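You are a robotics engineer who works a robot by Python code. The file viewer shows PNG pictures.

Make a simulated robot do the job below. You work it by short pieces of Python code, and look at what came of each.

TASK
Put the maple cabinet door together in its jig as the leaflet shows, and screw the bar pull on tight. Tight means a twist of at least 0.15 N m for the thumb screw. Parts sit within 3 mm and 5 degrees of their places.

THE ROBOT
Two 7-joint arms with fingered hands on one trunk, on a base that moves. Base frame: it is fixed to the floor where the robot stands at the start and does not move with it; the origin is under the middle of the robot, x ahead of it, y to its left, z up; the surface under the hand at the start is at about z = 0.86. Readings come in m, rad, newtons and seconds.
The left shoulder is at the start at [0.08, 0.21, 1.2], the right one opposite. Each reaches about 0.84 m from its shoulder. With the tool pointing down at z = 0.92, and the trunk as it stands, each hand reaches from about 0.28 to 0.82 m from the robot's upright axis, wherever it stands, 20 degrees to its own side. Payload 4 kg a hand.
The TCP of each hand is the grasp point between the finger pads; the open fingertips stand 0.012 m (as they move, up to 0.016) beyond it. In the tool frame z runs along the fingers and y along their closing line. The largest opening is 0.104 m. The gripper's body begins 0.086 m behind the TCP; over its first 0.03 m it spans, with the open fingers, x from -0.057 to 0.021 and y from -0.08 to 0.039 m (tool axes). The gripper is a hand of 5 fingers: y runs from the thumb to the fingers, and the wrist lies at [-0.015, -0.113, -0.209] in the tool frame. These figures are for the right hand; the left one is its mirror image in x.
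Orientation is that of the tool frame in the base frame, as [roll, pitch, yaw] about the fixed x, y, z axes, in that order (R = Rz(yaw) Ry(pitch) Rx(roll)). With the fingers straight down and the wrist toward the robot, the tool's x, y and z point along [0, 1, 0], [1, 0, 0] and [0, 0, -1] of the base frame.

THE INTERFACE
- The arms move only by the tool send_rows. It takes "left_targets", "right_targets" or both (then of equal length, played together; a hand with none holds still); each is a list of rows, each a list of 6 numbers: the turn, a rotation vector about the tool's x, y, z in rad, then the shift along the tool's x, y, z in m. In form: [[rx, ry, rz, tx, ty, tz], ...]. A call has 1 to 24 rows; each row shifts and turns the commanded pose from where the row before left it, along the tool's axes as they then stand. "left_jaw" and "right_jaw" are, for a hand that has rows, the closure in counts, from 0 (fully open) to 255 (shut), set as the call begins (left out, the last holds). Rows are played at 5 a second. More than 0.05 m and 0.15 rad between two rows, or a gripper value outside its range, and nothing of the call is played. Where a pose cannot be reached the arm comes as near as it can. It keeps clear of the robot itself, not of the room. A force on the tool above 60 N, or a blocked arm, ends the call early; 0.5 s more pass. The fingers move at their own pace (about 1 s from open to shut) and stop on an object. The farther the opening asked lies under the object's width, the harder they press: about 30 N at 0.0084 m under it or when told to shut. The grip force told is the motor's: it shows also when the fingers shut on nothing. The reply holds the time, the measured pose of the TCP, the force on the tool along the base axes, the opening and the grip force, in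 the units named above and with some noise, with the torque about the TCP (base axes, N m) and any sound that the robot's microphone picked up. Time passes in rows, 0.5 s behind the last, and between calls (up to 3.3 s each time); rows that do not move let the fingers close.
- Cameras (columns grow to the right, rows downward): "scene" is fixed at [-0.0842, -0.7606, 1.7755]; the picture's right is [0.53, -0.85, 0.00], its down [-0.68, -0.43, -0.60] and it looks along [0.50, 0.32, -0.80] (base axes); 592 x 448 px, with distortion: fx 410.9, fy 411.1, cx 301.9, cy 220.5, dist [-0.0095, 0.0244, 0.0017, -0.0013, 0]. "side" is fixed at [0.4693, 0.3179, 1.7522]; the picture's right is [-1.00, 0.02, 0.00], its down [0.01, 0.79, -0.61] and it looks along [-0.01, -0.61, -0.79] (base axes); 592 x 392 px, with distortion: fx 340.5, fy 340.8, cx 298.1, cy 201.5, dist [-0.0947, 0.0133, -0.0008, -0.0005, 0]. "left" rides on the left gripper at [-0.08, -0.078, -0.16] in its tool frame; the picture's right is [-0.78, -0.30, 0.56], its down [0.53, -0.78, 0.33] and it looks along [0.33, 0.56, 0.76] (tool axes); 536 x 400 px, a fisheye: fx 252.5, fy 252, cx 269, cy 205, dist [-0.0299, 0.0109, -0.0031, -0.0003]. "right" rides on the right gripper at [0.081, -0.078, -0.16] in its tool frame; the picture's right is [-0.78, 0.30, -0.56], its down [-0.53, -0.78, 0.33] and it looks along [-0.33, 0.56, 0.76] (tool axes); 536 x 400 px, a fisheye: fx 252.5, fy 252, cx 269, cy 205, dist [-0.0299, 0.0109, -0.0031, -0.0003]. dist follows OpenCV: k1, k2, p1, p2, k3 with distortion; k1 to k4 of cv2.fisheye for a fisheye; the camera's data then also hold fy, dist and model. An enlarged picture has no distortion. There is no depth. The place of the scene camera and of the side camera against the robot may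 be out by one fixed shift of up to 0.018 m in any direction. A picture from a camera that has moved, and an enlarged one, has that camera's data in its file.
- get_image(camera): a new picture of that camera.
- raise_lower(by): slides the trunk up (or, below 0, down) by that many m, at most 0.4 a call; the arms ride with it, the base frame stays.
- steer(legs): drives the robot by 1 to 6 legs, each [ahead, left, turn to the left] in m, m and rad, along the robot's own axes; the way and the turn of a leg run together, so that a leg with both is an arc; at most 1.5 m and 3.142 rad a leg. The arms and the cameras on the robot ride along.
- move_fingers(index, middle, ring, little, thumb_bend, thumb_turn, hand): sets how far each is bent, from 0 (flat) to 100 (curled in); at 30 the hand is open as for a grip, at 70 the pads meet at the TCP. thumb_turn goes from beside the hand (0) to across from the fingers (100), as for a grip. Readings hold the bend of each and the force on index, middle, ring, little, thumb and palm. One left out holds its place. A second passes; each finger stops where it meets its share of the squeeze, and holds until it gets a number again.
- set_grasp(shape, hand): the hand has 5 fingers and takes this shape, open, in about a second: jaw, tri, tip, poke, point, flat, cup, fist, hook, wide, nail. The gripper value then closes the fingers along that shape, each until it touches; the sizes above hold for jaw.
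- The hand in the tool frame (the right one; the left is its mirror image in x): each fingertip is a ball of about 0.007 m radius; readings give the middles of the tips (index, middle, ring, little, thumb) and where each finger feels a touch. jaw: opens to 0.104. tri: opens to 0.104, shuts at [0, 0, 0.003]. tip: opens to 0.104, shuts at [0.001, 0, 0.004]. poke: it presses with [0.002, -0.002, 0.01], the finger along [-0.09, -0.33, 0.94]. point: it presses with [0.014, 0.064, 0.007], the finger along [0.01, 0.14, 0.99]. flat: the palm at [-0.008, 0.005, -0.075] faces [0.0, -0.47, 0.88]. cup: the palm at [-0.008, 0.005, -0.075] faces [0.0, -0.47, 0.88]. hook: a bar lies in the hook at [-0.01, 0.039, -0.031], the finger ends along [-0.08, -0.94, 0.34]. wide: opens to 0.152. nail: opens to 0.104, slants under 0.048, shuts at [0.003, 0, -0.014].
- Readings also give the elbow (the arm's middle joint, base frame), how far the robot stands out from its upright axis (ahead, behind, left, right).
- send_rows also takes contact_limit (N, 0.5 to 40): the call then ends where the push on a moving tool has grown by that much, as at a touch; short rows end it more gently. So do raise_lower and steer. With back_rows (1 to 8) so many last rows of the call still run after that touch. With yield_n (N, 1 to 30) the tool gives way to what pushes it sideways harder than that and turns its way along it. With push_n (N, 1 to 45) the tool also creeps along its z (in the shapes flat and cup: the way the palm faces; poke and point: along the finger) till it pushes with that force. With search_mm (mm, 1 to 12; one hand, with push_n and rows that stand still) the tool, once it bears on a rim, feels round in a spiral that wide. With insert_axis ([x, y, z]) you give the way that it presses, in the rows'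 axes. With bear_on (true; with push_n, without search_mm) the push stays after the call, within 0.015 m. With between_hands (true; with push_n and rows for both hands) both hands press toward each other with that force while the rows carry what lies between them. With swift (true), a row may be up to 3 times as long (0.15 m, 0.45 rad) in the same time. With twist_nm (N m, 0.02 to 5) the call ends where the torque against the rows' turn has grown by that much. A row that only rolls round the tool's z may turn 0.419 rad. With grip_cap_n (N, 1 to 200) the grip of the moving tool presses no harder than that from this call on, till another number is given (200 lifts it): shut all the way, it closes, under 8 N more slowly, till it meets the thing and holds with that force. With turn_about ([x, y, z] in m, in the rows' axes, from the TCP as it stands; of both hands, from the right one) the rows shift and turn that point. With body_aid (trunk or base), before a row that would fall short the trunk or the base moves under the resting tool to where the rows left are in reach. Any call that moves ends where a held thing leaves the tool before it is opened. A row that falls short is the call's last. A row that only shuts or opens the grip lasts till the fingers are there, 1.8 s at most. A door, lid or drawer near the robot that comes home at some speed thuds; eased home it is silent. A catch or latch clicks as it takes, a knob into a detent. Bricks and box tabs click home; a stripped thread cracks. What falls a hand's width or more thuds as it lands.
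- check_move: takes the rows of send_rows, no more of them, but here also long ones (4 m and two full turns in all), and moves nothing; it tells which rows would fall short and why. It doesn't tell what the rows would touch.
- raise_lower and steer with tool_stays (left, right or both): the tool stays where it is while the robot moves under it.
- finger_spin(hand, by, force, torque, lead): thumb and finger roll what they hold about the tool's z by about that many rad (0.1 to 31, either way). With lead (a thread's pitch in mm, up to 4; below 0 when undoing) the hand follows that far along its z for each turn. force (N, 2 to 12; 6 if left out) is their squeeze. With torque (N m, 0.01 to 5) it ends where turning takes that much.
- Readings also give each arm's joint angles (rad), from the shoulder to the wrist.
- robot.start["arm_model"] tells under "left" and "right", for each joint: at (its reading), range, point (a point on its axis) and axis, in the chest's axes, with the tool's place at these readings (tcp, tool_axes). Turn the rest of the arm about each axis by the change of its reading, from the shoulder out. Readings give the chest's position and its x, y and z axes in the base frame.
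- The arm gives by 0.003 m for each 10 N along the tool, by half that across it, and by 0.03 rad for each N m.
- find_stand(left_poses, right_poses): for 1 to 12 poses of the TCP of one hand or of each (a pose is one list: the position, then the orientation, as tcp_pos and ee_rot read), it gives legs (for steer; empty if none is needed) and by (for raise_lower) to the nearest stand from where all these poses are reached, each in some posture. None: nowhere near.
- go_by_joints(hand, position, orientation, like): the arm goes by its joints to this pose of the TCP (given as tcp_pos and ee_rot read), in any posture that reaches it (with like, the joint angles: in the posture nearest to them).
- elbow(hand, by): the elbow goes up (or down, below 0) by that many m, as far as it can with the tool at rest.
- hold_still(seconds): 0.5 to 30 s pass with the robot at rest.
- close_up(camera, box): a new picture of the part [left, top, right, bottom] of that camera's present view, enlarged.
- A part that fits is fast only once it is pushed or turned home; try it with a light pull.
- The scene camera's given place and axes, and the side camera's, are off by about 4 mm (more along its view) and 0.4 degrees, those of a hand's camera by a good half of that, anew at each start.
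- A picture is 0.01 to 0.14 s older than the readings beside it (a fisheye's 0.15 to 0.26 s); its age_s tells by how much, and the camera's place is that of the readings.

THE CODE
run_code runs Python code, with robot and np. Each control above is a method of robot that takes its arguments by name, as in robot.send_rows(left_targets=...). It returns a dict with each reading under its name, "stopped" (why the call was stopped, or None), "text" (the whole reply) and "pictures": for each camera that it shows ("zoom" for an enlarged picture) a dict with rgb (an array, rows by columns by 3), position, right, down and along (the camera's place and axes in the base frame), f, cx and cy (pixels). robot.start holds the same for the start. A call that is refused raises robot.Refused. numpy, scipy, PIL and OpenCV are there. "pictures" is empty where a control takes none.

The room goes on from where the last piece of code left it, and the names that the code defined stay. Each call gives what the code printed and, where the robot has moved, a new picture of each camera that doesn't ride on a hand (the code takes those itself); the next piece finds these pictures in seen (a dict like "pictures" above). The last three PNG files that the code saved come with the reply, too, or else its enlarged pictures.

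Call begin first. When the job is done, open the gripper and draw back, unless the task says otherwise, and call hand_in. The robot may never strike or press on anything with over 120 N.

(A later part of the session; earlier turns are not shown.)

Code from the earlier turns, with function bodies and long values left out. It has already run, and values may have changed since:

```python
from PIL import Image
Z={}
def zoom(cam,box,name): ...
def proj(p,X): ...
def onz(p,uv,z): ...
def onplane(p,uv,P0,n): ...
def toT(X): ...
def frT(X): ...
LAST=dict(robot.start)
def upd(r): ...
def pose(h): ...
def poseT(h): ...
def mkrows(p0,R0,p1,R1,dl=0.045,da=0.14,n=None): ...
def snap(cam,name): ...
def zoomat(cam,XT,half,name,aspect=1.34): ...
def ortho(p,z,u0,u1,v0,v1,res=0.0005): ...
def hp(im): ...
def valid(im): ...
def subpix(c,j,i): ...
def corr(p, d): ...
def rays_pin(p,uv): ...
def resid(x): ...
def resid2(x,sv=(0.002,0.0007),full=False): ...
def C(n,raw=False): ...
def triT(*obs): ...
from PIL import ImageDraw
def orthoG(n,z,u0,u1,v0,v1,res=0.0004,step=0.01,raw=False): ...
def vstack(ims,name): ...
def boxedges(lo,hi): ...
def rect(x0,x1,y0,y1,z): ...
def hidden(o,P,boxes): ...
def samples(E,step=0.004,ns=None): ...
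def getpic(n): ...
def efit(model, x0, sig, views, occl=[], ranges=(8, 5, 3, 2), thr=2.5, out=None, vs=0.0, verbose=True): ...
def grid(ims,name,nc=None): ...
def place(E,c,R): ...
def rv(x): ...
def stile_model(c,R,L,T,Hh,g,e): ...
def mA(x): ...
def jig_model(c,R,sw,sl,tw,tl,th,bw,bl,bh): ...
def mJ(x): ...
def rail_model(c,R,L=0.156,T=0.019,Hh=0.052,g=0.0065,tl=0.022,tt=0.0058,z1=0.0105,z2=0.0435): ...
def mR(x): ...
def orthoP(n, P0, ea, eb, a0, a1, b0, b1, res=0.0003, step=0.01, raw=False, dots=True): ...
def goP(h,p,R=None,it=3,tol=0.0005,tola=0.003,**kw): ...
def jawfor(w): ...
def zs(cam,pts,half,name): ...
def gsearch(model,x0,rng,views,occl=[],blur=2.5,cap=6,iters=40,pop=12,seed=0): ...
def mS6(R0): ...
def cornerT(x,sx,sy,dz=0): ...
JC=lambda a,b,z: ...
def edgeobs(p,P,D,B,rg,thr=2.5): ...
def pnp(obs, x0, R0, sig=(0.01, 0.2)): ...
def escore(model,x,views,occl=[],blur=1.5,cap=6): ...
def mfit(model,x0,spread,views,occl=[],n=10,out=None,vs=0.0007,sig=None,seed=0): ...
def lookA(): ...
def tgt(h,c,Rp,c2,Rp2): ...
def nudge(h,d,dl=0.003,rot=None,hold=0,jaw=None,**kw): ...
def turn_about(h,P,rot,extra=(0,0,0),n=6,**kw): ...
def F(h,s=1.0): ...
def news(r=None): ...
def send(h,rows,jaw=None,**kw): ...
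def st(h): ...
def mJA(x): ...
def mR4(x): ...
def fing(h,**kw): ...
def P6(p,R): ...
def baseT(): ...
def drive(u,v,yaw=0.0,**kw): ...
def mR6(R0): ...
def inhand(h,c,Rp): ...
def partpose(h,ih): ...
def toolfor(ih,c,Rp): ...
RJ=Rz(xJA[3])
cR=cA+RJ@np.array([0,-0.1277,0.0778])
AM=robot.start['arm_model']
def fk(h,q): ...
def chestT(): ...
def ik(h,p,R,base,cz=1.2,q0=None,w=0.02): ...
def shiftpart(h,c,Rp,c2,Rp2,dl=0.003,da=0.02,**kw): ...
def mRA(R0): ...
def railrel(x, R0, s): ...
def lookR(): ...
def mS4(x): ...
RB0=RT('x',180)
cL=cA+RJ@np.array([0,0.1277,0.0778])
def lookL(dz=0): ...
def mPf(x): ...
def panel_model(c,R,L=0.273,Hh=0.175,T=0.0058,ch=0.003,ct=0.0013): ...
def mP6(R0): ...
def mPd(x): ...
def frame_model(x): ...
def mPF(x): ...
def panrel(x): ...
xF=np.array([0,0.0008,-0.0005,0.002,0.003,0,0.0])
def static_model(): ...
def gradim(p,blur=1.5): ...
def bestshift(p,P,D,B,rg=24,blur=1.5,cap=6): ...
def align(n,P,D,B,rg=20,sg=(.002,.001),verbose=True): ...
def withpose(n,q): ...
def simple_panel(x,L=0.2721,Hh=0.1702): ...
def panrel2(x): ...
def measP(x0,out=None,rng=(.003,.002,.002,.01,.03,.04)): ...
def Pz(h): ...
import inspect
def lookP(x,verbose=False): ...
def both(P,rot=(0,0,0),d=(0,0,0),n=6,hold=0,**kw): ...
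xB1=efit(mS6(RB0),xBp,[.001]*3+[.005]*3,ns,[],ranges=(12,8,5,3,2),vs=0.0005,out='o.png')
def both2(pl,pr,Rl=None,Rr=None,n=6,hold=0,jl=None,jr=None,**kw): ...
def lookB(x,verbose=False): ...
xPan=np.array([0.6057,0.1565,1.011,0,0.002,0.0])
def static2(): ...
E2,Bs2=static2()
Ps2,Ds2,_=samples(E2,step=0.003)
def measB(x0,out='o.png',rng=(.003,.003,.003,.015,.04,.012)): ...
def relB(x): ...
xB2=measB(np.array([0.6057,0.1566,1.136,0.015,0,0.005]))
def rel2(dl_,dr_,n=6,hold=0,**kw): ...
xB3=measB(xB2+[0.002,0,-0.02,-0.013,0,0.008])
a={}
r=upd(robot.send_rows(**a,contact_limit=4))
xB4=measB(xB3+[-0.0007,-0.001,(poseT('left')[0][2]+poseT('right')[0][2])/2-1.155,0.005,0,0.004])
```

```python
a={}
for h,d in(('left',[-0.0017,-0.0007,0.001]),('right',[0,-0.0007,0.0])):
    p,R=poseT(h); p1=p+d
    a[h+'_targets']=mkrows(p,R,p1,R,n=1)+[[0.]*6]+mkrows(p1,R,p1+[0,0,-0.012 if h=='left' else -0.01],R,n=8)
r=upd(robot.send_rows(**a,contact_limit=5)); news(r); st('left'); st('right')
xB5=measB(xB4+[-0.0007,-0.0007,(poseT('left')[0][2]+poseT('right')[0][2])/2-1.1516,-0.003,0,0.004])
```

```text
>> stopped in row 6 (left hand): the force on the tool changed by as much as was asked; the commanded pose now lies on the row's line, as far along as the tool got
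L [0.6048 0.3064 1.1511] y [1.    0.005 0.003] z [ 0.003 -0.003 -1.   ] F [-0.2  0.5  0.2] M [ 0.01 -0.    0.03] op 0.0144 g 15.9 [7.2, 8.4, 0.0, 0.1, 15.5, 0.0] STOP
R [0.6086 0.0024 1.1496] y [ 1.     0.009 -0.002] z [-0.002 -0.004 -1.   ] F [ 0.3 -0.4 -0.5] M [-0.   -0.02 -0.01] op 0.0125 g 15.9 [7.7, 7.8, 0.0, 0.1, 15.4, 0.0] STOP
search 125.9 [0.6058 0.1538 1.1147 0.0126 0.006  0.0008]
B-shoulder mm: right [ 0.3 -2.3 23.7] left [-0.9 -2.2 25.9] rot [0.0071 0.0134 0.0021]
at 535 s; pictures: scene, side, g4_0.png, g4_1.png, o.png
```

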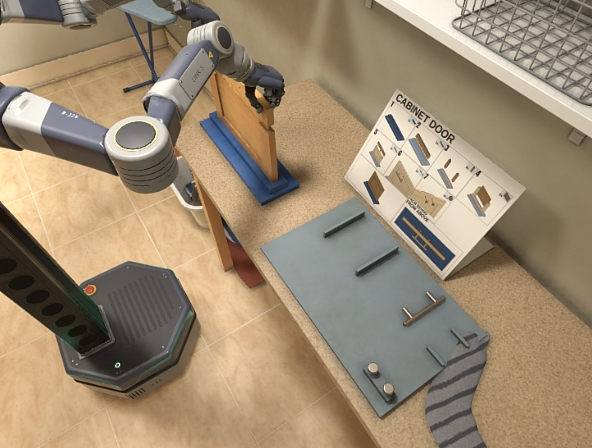

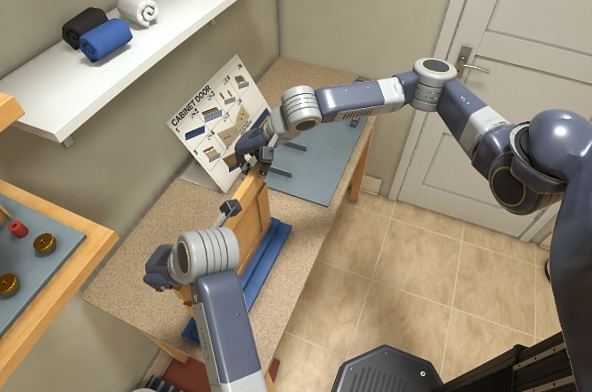

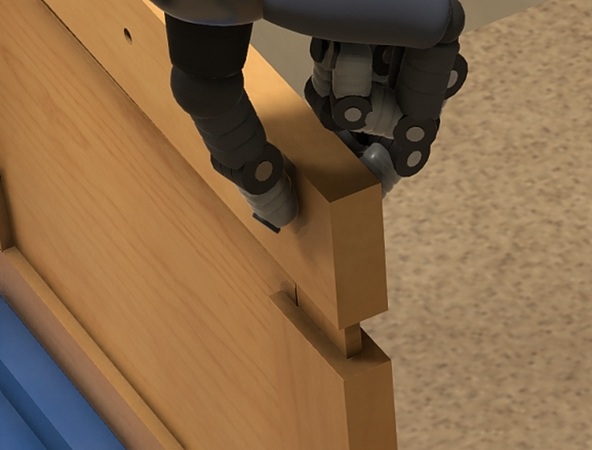

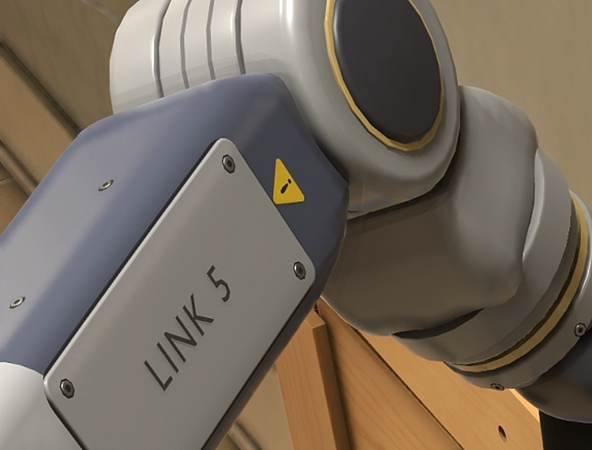

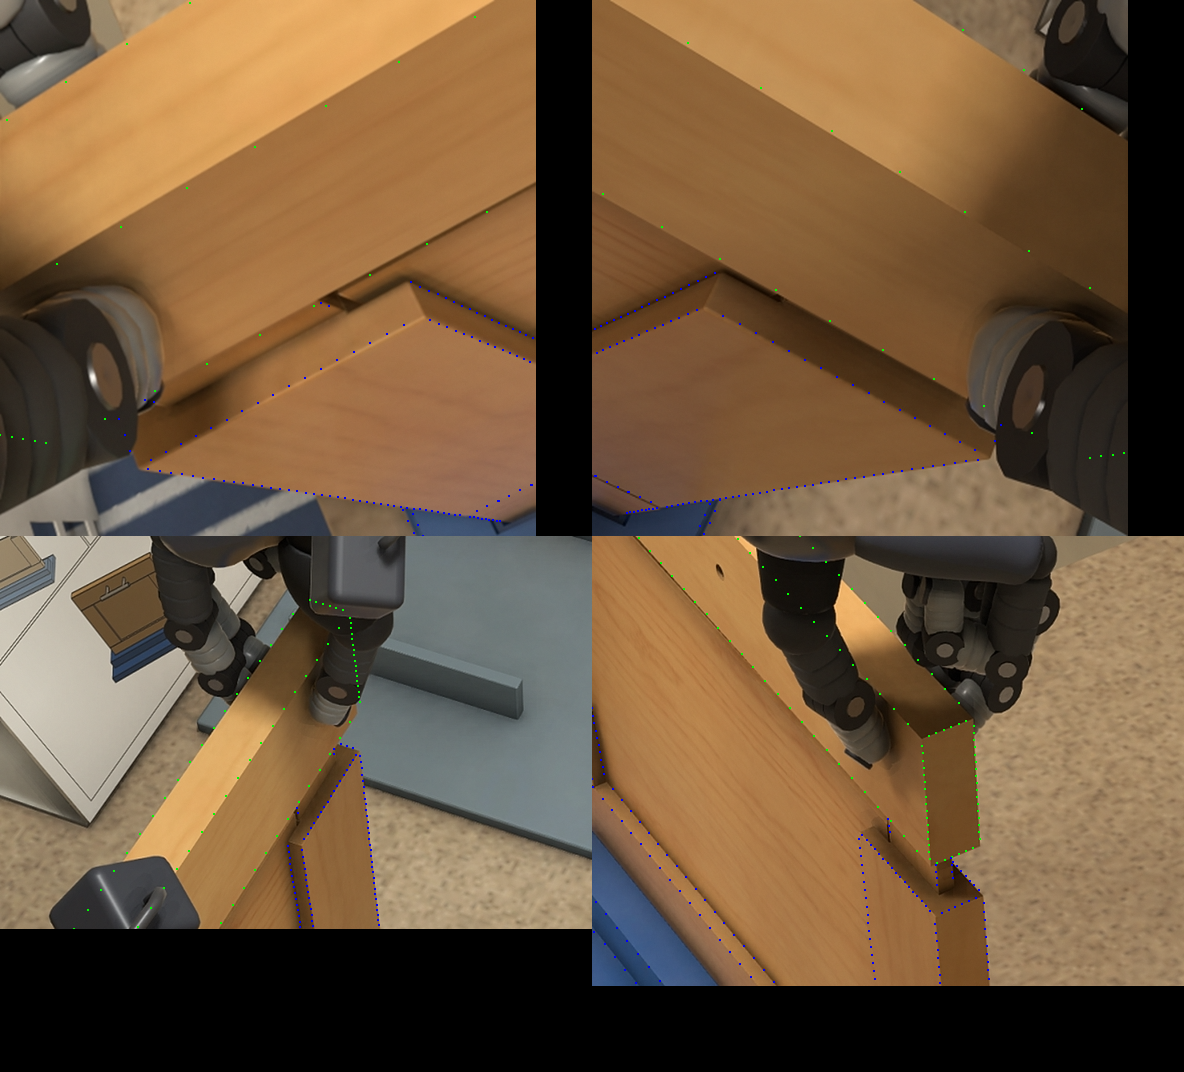

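```python
a={}
for h,d in(('left',[0.0008,0.0018,0.001]),('right',[0,0.0024,0.0015])):
    p,R=poseT(h); p1=p+d
    a[h+'_targets']=mkrows(p,R,p1,R,n=1)+[[0.]*6]
r=upd(robot.send_rows(**a)); news(r); st('left'); st('right')
rel2([0,0,-0.012],[0,0,-0.011],n=8,contact_limit=5)
xB6=measB(xB5+[0.0004,0.002,(poseT('left')[0][2]+poseT('right')[0][2])/2-1.1504,-0.003,0,0.0])
```

```text
L [0.6059 0.3074 1.1522] y [1.    0.007 0.002] z [ 0.002 -0.003 -1.   ] F [ 1.5  3.  -0.2] M [0.03 0.01 0.04] op 0.0144 g 16.0 [7.2, 8.4, 0.0, 0.0, 15.4, 0.0] 
R [0.6086 0.0047 1.1518] y [1.    0.007 0.001] z [ 0.001 -0.006 -1.   ] F [ 0.1 -2.7 -1.4] M [-0.03 -0.03 -0.02] op 0.013 g 16.1 [7.6, 7.8, 0.1, 0.0, 15.4, 0.0] 
L [0.6059 0.308  1.1393] y [1.    0.005 0.003] z [ 0.003 -0.004 -1.   ] F [-0.4  1.4 -2.3] M [0.01 0.04 0.01] op 0.0144 g 15.9 [7.0, 8.2, 0.0, 0.0, 15.2, 0.1] 
R [0.6082 0.0056 1.1396] y [ 1.     0.009 -0.001] z [-0.001 -0.006 -1.   ] F [ 0.9 -1.9 -0.4] M [-0.03 -0.01  0.04] op 0.0132 g 16.1 [7.1, 8.0, 0.0, 0.0, 15.3, 0.0] 
search 131.6 [ 0.6047  0.1548  1.1047 -0.0022  0.0153  0.0042]
B-shoulder mm: right [-0.3 -1.6 14.9] left [-1.7 -1.5 15.5] rot [0.0019 0.0117 0.003 ]
at 538 s; pictures: scene, side, g4_0.png, g4_1.png, o.png
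```

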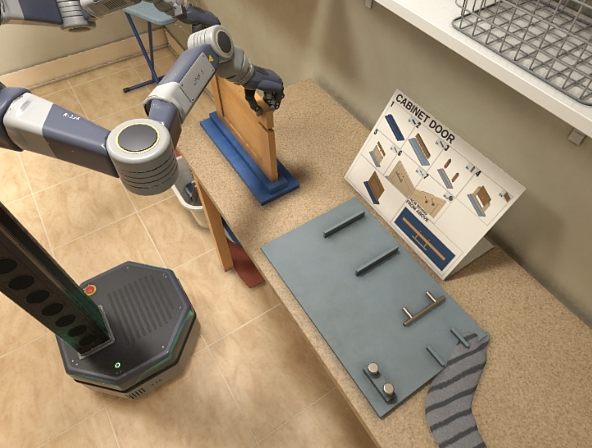

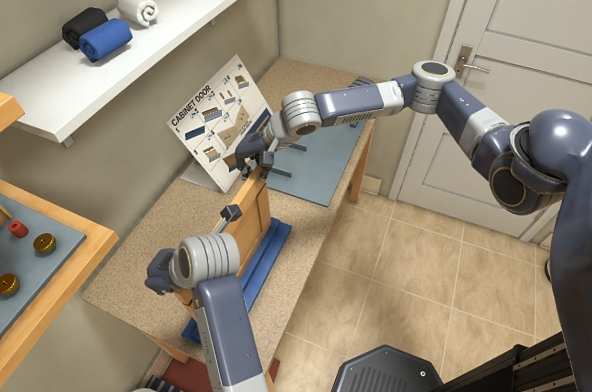

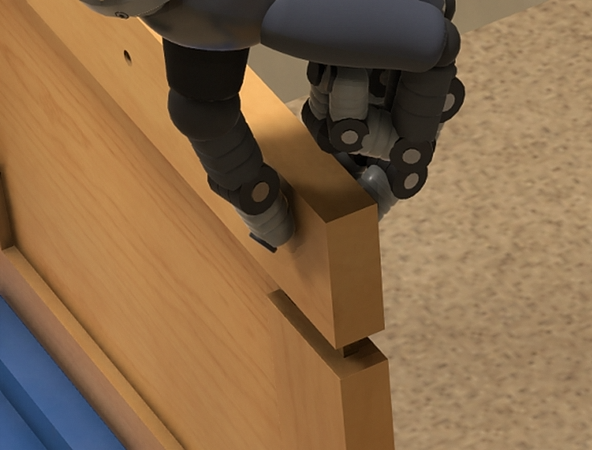

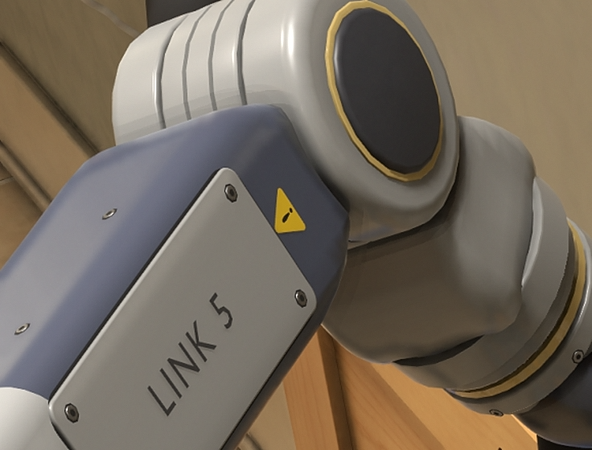

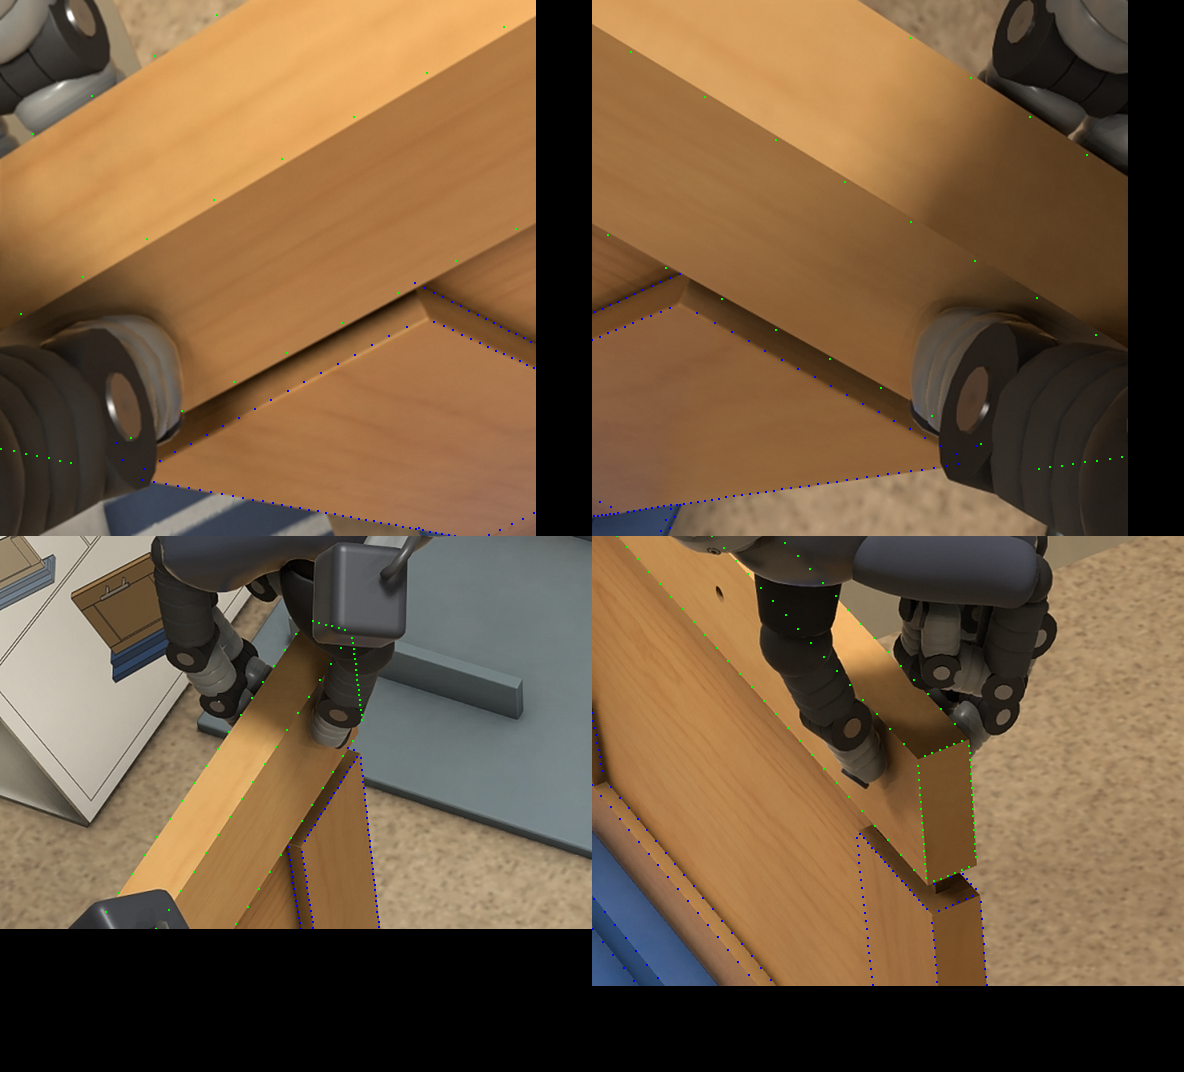

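```python
r=rel2([0,0,-0.02],[0,0,-0.02],n=14,contact_limit=8)
xB7=measB(xB6+[0.0005,0.001,(poseT('left')[0][2]+poseT('right')[0][2])/2-1.1395,0,0,0.0])
```

```text
>> stopped in row 14 (left hand): the force on the tool changed by as much as was asked; the commanded pose now lies on the row's line, as far along as the tool got
L [0.6053 0.3097 1.1265] y [1.    0.005 0.01 ] z [ 0.01  -0.003 -1.   ] F [0.4 1.5 1. ] M [ 0.01 -0.02  0.07] op 0.013 g 15.8 [8.3, 6.9, 0.0, 0.1, 15.2, 0.1] STOP
R [0.6086 0.0053 1.1265] y [1.    0.013 0.004] z [ 0.004 -0.004 -1.   ] F [-0.5 -1.2  1.5] M [ 0.03 -0.04  0.05] op 0.0134 g 16.0 [6.7, 8.5, 0.0, 0.0, 15.4, 0.1] STOP
search 114.8 [ 0.6052  0.1543  1.0927 -0.0012 -0.0003  0.0022]
B-shoulder mm: right [ 0.2 -1.6  2.3] left [-0.9 -1.5  2.1] rot [-0.0006  0.0052  0.0017]
at 542 s; pictures: scene, side, g4_0.png, g4_1.png, o.png
```

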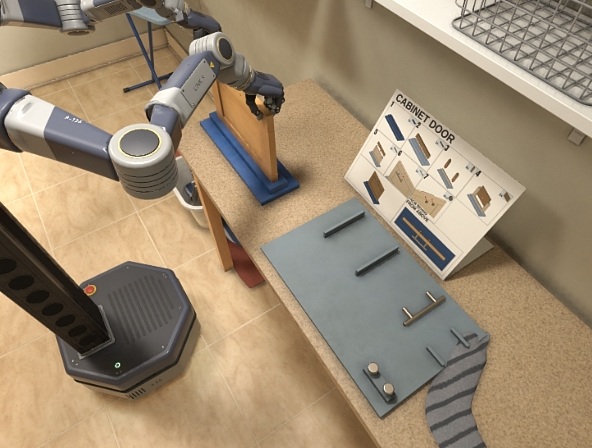

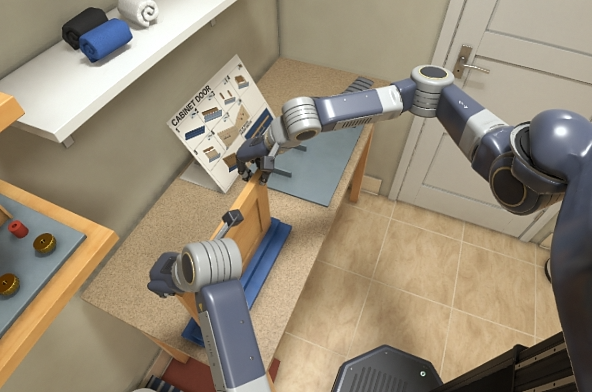

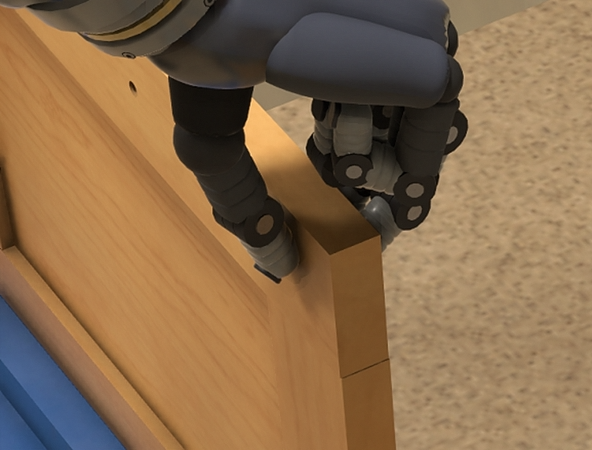

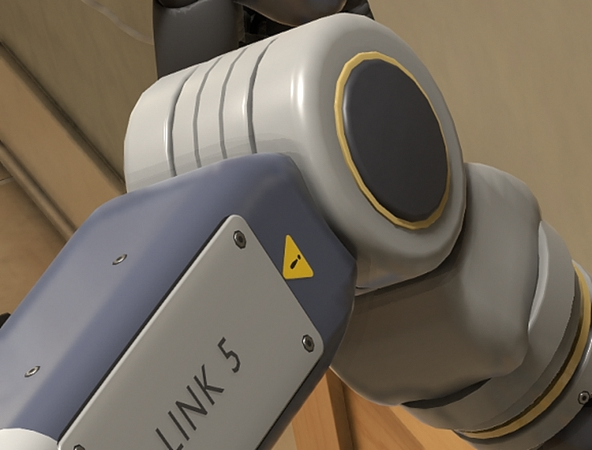

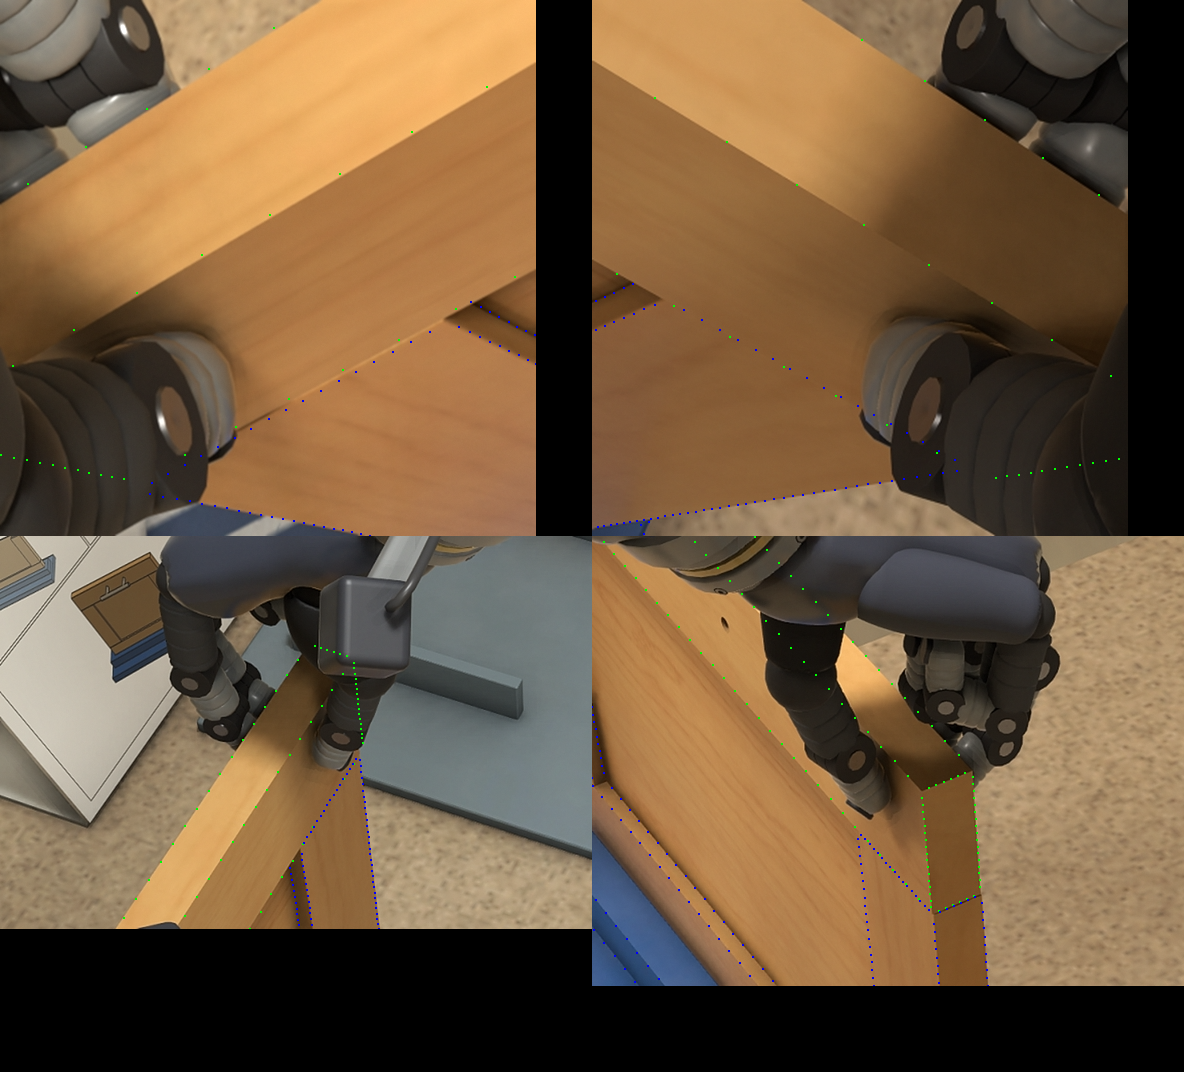

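```python
rel2([0,0,-0.003],[0,0,-0.003],n=3,hold=2)
rel2([0,0,0.0025],[0,0,0.0025],n=2)
both2(None,None,n=1,hold=4,jl=150,jr=150)
rel2([0,0,0.045],[0,0,0.045],n=5)
rel2([-0.13,0.02,0.0],[-0.13,-0.02,0.0],n=6)
rel2([0,0.02,-0.08],[0,-0.02,-0.08],n=4)
a=cL+[0,0.012,0.078]; b=cR+[0,-0.012,0.078]
ns=zs('left',[a],35,'g5')+zs('right',[b],35,'g2')+zs('side',[a,b],25,'g3')+zs('scene',[b,b-[0,0,0.155]],22,'g4')
grid(ns,'o.png')
```

```text
L [0.6053 0.3084 1.1283] y [1.    0.008 0.004] z [ 0.004  0.002 -1.   ] F [-0.7  1.8  4.6] M [0.03 0.03 0.05] op 0.013 g 16.1 [8.5, 7.1, 0.1, 0.0, 15.6, 0.1] 
R [0.6083 0.0061 1.1272] y [1.    0.016 0.008] z [ 0.008 -0.002 -1.   ] F [ 0.5 -2.2  6.9] M [0.04 0.01 0.07] op 0.0134 g 16.4 [7.3, 9.2, 0.0, 0.0, 16.2, 0.0] 
L [0.6056 0.3084 1.1286] y [1.    0.006 0.   ] z [ 0.     0.001 -1.   ] F [-0.3  1.4  1.6] M [-0.04  0.01  0.05] op 0.013 g 16.1 [8.1, 7.1, 0.0, 0.1, 15.2, 0.1] 
R [0.6084 0.0062 1.1275] y [1.    0.01  0.005] z [ 0.005 -0.003 -1.   ] F [ 0.8 -2.6  2.6] M [ 0.02 -0.    0.04] op 0.0134 g 15.0 [7.0, 9.0, 0.0, 0.0, 15.9, 0.0] 
L [0.6058 0.3084 1.1278] y [1.    0.006 0.   ] z [ 0.     0.001 -1.   ] F [-0.5  0.4 -0.2] M [ 0.01 -0.02 -0.01] op 0.0432 g 0.0 [0.0, 0.0, 0.0, 0.0, 0.0, 0.1] 
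R [0.6087 0.0061 1.1277] y [1.    0.01  0.003] z [ 0.003 -0.003 -1.   ] F [ 0.5  0.3 -0.4] M [ 0.01 -0.02 -0.01] op 0.0433 g 0.1 [0.1, 0.0, 0.1, 0.1, 0.1, 0.0] 
L [0.6047 0.3084 1.1709] y [1.    0.006 0.   ] z [ 0.     0.001 -1.   ] F [ 0.1 -0.   0.3] M [-0.01 -0.03  0.03] op 0.0432 g 0.1 [0.0, 0.0, 0.0, 0.1, 0.1, 0.0] 
R [0.6081 0.0068 1.1689] y [1.    0.01  0.003] z [ 0.003 -0.003 -1.   ] F [-0.   0.1  0.2] M [-0.03  0.02 -0.02] op 0.0433 g 0.0 [0.0, 0.0, 0.1, 0.0, 0.0, 0.1] 
L [0.4739 0.3278 1.1718] y [1.    0.005 0.004] z [ 0.004  0.001 -1.   ] F [-0.4  0.4  0. ] M [0.   0.01 0.  ] op 0.0432 g 0.1 [0.1, 0.0, 0.0, 0.1, 0.0, 0.1] 
R [ 0.4765 -0.0131  1.1713] y [1.    0.002 0.004] z [ 0.004 -0.004 -1.   ] F [-0.5 -0.2  1.5] M [-0.01 -0.    0.01] op 0.0428 g 0.0 [0.0, 0.0, 0.0, 0.0, 0.1, 0.0] 
L [0.4731 0.3472 1.0891] y [1.    0.005 0.002] z [ 0.002  0.001 -1.   ] F [-0.  -0.2  0.3] M [-0.    0.01 -0.01] op 0.0432 g 0.0 [0.0, 0.0, 0.0, 0.0, 0.1, 0.0] 
R [ 0.478  -0.0318  1.0902] y [ 1.     0.004 -0.001] z [-0.001 -0.003 -1.   ] F [ 0.1  0.4 -0.3] M [ 0.   -0.01  0.  ] op 0.0428 g 0.2 [0.0, 0.0, 0.1, 0.1, 0.0, 0.0]
at 551 s; pictures: scene, side, g4_0.png, g4_1.png, o.png
```

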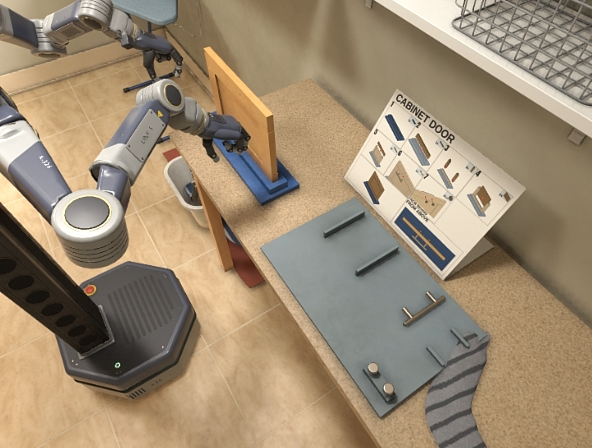

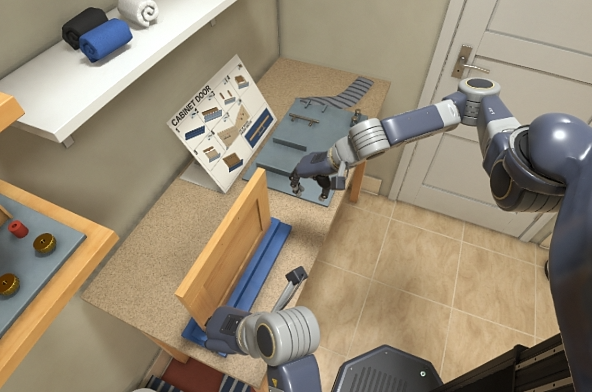

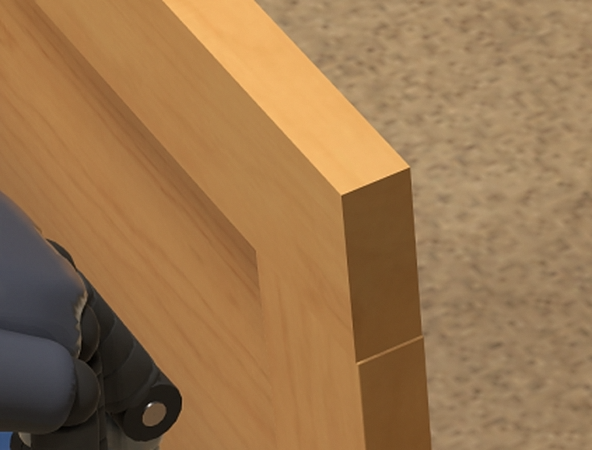

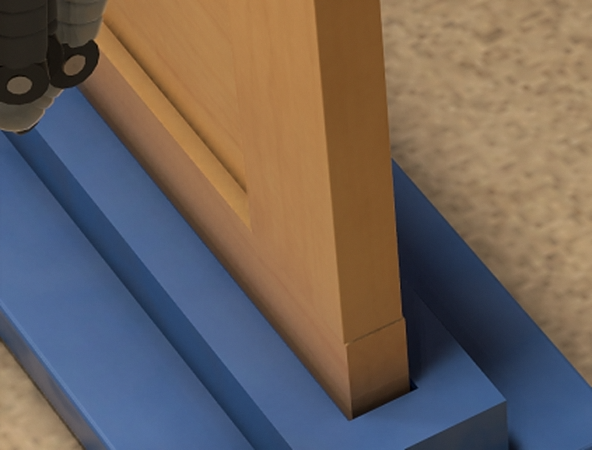

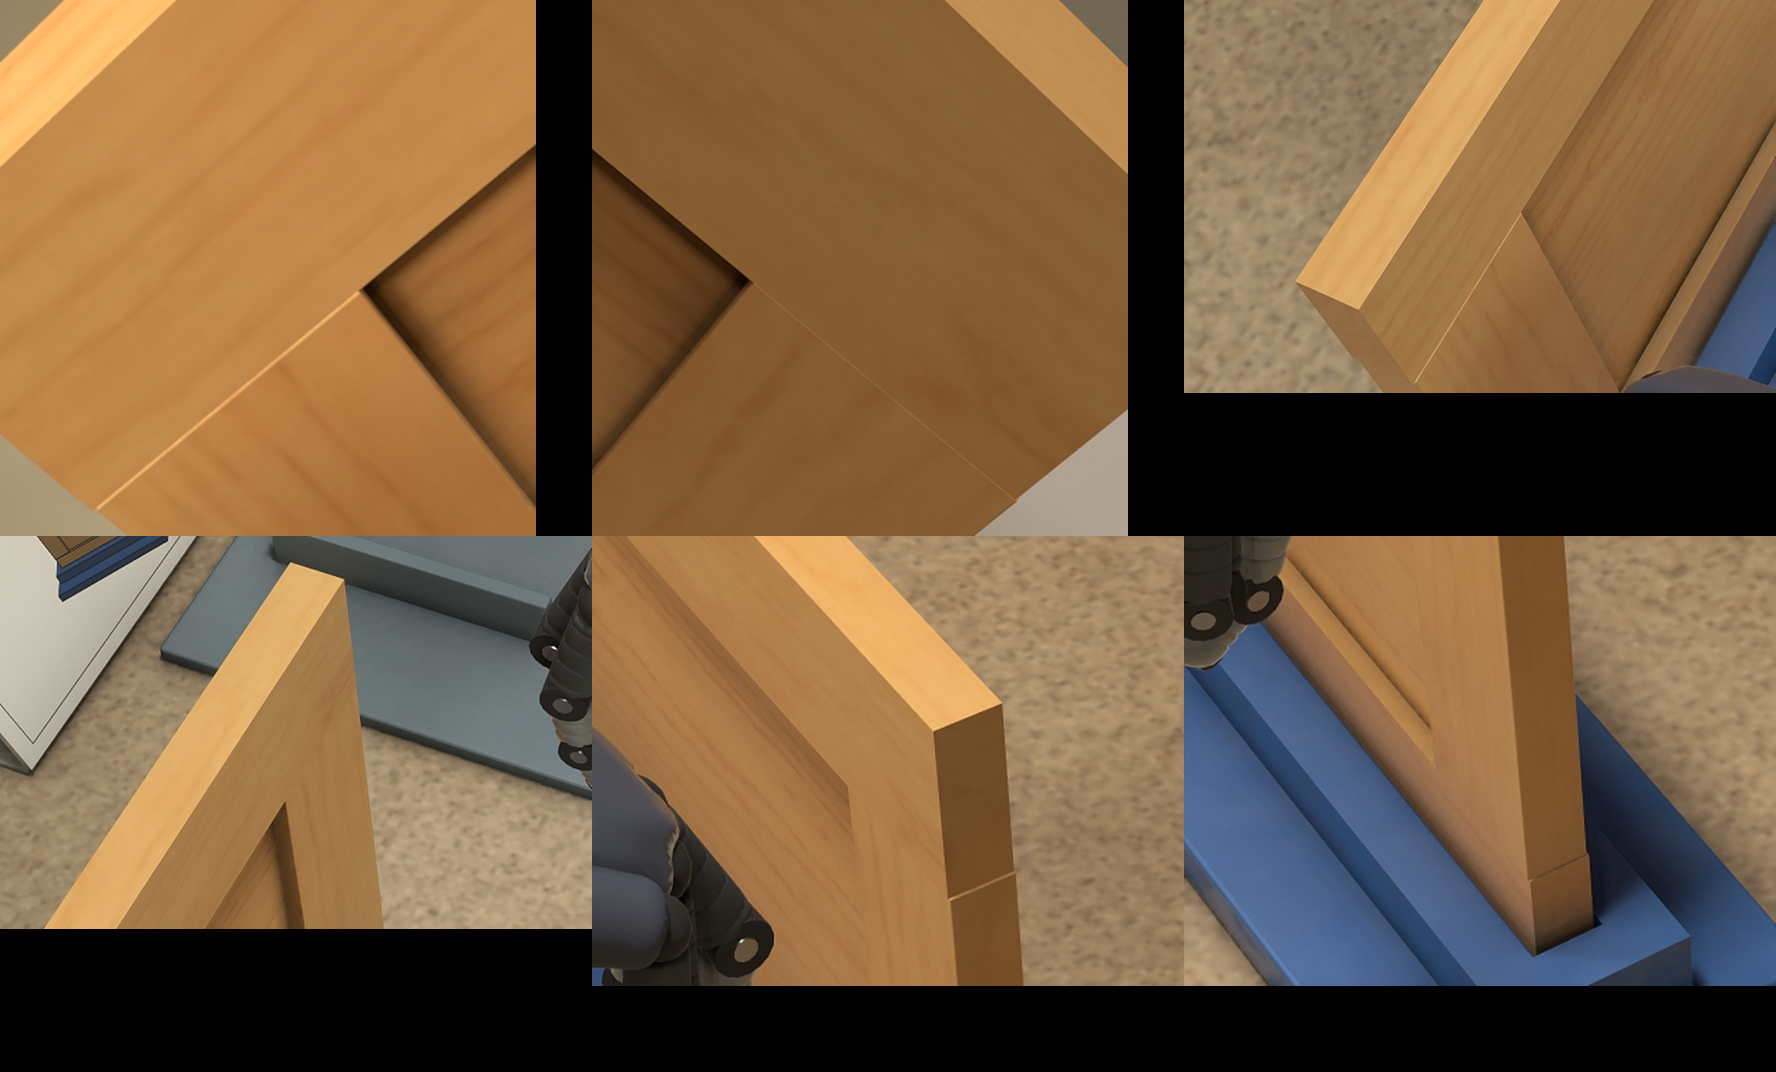

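```python
zoom('scene',[345,85,530,285],'lf'); 
zoom('scene',[385,155,475,275],'lf2')
zoom('scene',[355,280,475,410],'pp')
```

```text
at 551 s; pictures: lf.png, lf2.png, pp.png
```

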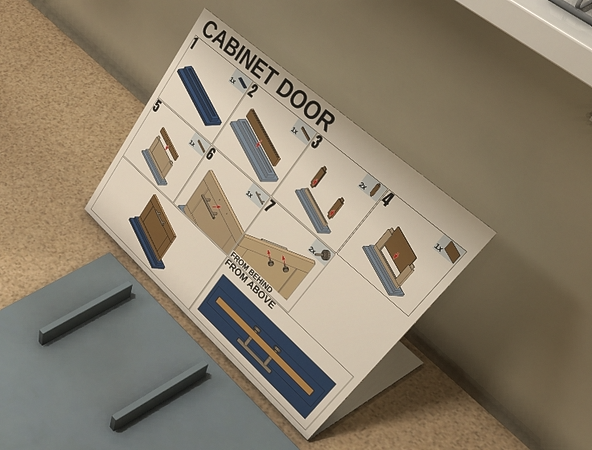

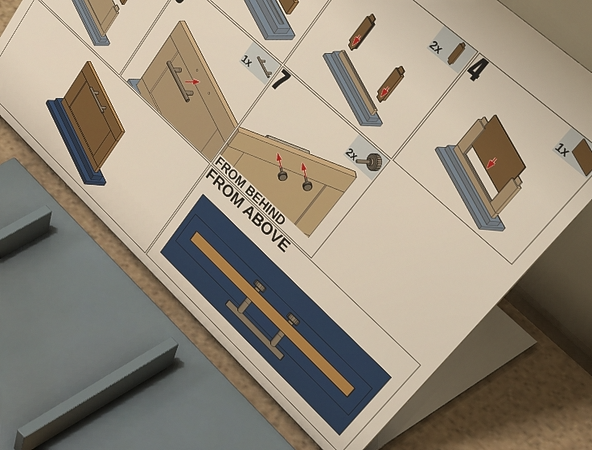

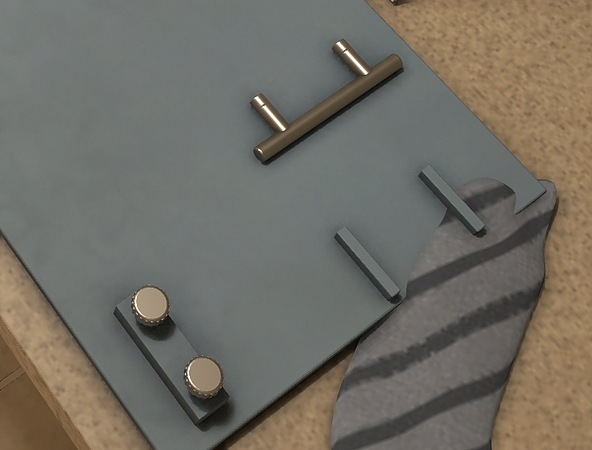

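```python
print(LAST['stands out'],LAST['chest position'],LAST['trunk travel left (down, up)'],baseT())
for h in('right',):
    for k,v_ in AM[h].items(): print(k,np.round(np.array(v_),3).tolist())
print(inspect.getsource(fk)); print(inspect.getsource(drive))
print(LAST['right_joint angles'],LAST['left_joint angles'])
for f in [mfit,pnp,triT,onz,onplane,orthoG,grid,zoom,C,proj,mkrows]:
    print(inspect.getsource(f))
```

```text
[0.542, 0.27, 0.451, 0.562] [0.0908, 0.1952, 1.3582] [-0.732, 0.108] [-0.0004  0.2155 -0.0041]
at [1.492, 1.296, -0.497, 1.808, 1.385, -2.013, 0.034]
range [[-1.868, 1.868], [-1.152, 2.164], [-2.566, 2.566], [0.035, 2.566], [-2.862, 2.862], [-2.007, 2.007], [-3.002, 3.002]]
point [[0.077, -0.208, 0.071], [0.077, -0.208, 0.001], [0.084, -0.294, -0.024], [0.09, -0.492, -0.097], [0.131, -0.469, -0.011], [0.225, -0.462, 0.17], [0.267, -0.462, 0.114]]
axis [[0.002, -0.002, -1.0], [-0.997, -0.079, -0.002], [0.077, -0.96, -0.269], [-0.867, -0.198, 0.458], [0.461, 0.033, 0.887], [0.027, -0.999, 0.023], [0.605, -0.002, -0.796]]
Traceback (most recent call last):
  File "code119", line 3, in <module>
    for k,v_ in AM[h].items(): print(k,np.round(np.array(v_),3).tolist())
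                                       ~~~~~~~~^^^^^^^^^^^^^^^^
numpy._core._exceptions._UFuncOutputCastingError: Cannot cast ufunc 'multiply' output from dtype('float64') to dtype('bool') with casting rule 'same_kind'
at 551 s; pictures: none, as the robot has not moved
```

```python
cH=np.array([0.5962,0.1566,1.1155])
zoomat('scene',cH,26,'h1',1.0); zoomat('side',cH,30,'h2',1.0); zoomat('left',cH,60,'h3',1.0); zoomat('right',cH,60,'h4',1.0)
grid(['h1','h2','h3','h4'],'o.png')
zoom('scene',[0,130,300,420],'bs')
```

```text
at 551 s; pictures: h4.png, o.png, bs.png
```

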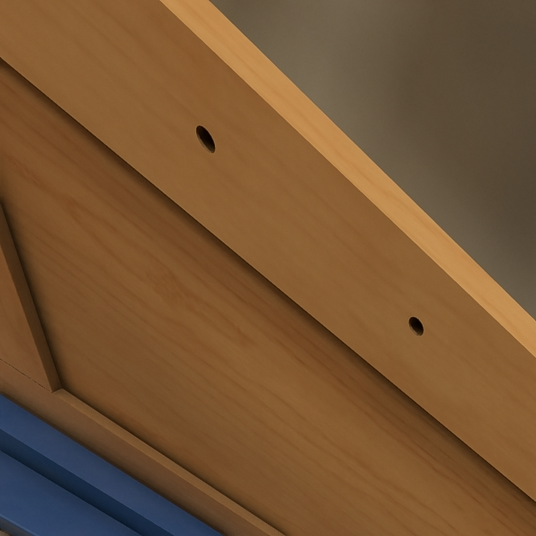

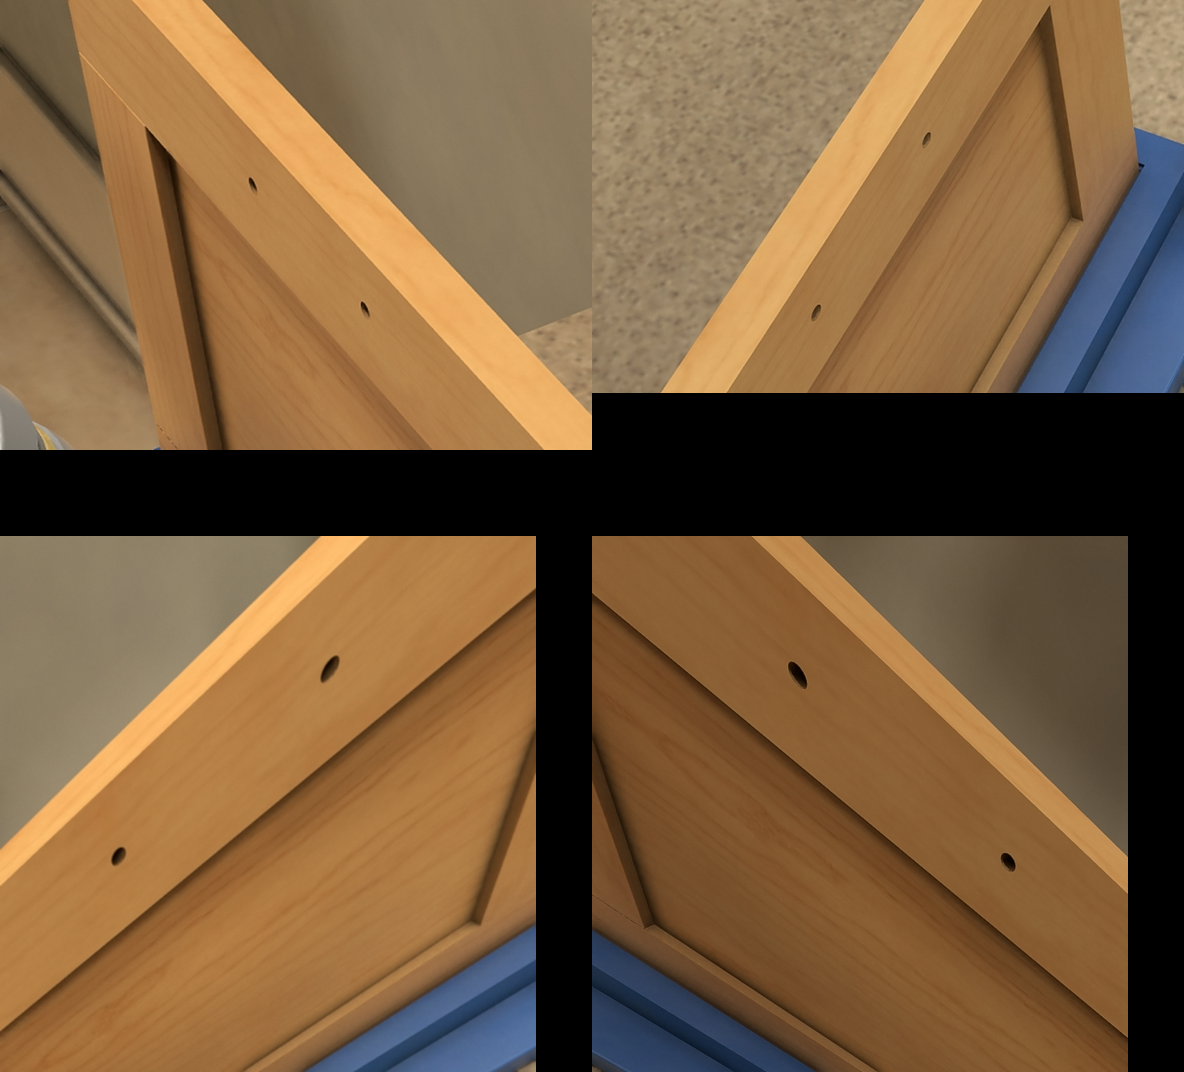

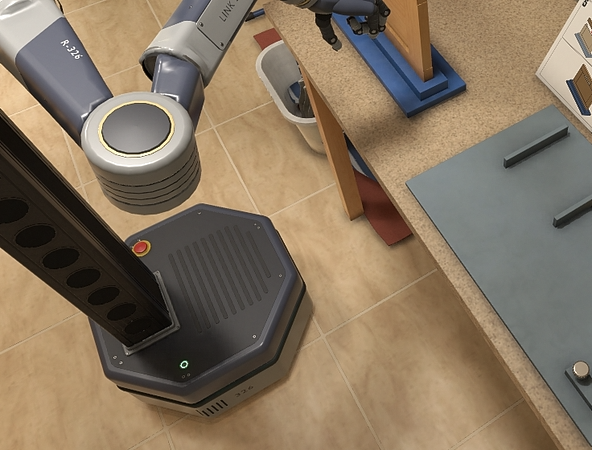

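```python
def darkc(n,uv,r=16):
    im=np.asarray(Z[n]['rgb']).astype(float).mean(2); u,v=int(uv[0]),int(uv[1]); w=im[v-r:v+r+1,u-r:u+r+1]
    m=w<np.median(w)*0.85; yy,xx=np.nonzero(m); return (xx.mean()+u-r,yy.mean()+v-r)
HL=triT(('h1',darkc('h1',(252,184))),('h2',darkc('h2',(224,312))),('h3',darkc('h3',(118,320))),('h4',darkc('h4',(205,139))))
HR=triT(('h1',darkc('h1',(365,310))),('h2',darkc('h2',(334,140))),('h3',darkc('h3',(330,133))),('h4',darkc('h4',(416,326))))
print(HL,HR,np.linalg.norm(HL[0]-HR[0]))
Z['bs']['cam']='scene'
for nm,uv,zz in [('leg',(355,218),0),('mat corner',(390,246),0),('mat',(412,232),0),('basket',(320,152),0),('base corner',(314,315),0.03),('base top f',(300,280),0.25),('base top f2',(265,217),0.25),('col a',(178,325),0.27),('col b',(160,272),0.27),('col c',(127,352),0.27)]:
    print(nm,toT(onz(C('bs'),uv,zz)))
```

```text
(array([0.5966, 0.1963, 1.1171]), array([0.7, 0.5, 0.4, 0.5])) (array([0.5967, 0.1202, 1.1172]), array([0.9, 0.4, 0.4, 0.8])) 0.0760943286548044
leg [0.4792 0.3208 0.    ]
mat corner [0.5256 0.1724 0.    ]
mat [0.6073 0.1777 0.    ]
basket [0.4955 0.6192 0.    ]
base corner [0.2337 0.0832 0.03  ]
base top f [0.2437 0.0871 0.25  ]
base top f2 [0.2389 0.3119 0.25  ]
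col a [-0.0551  0.1297  0.27  ]
col b [-0.05   0.293  0.27 ]
col c [-0.178   0.1308  0.27  ]
at 551 s; pictures: none, as the robot has not moved
```

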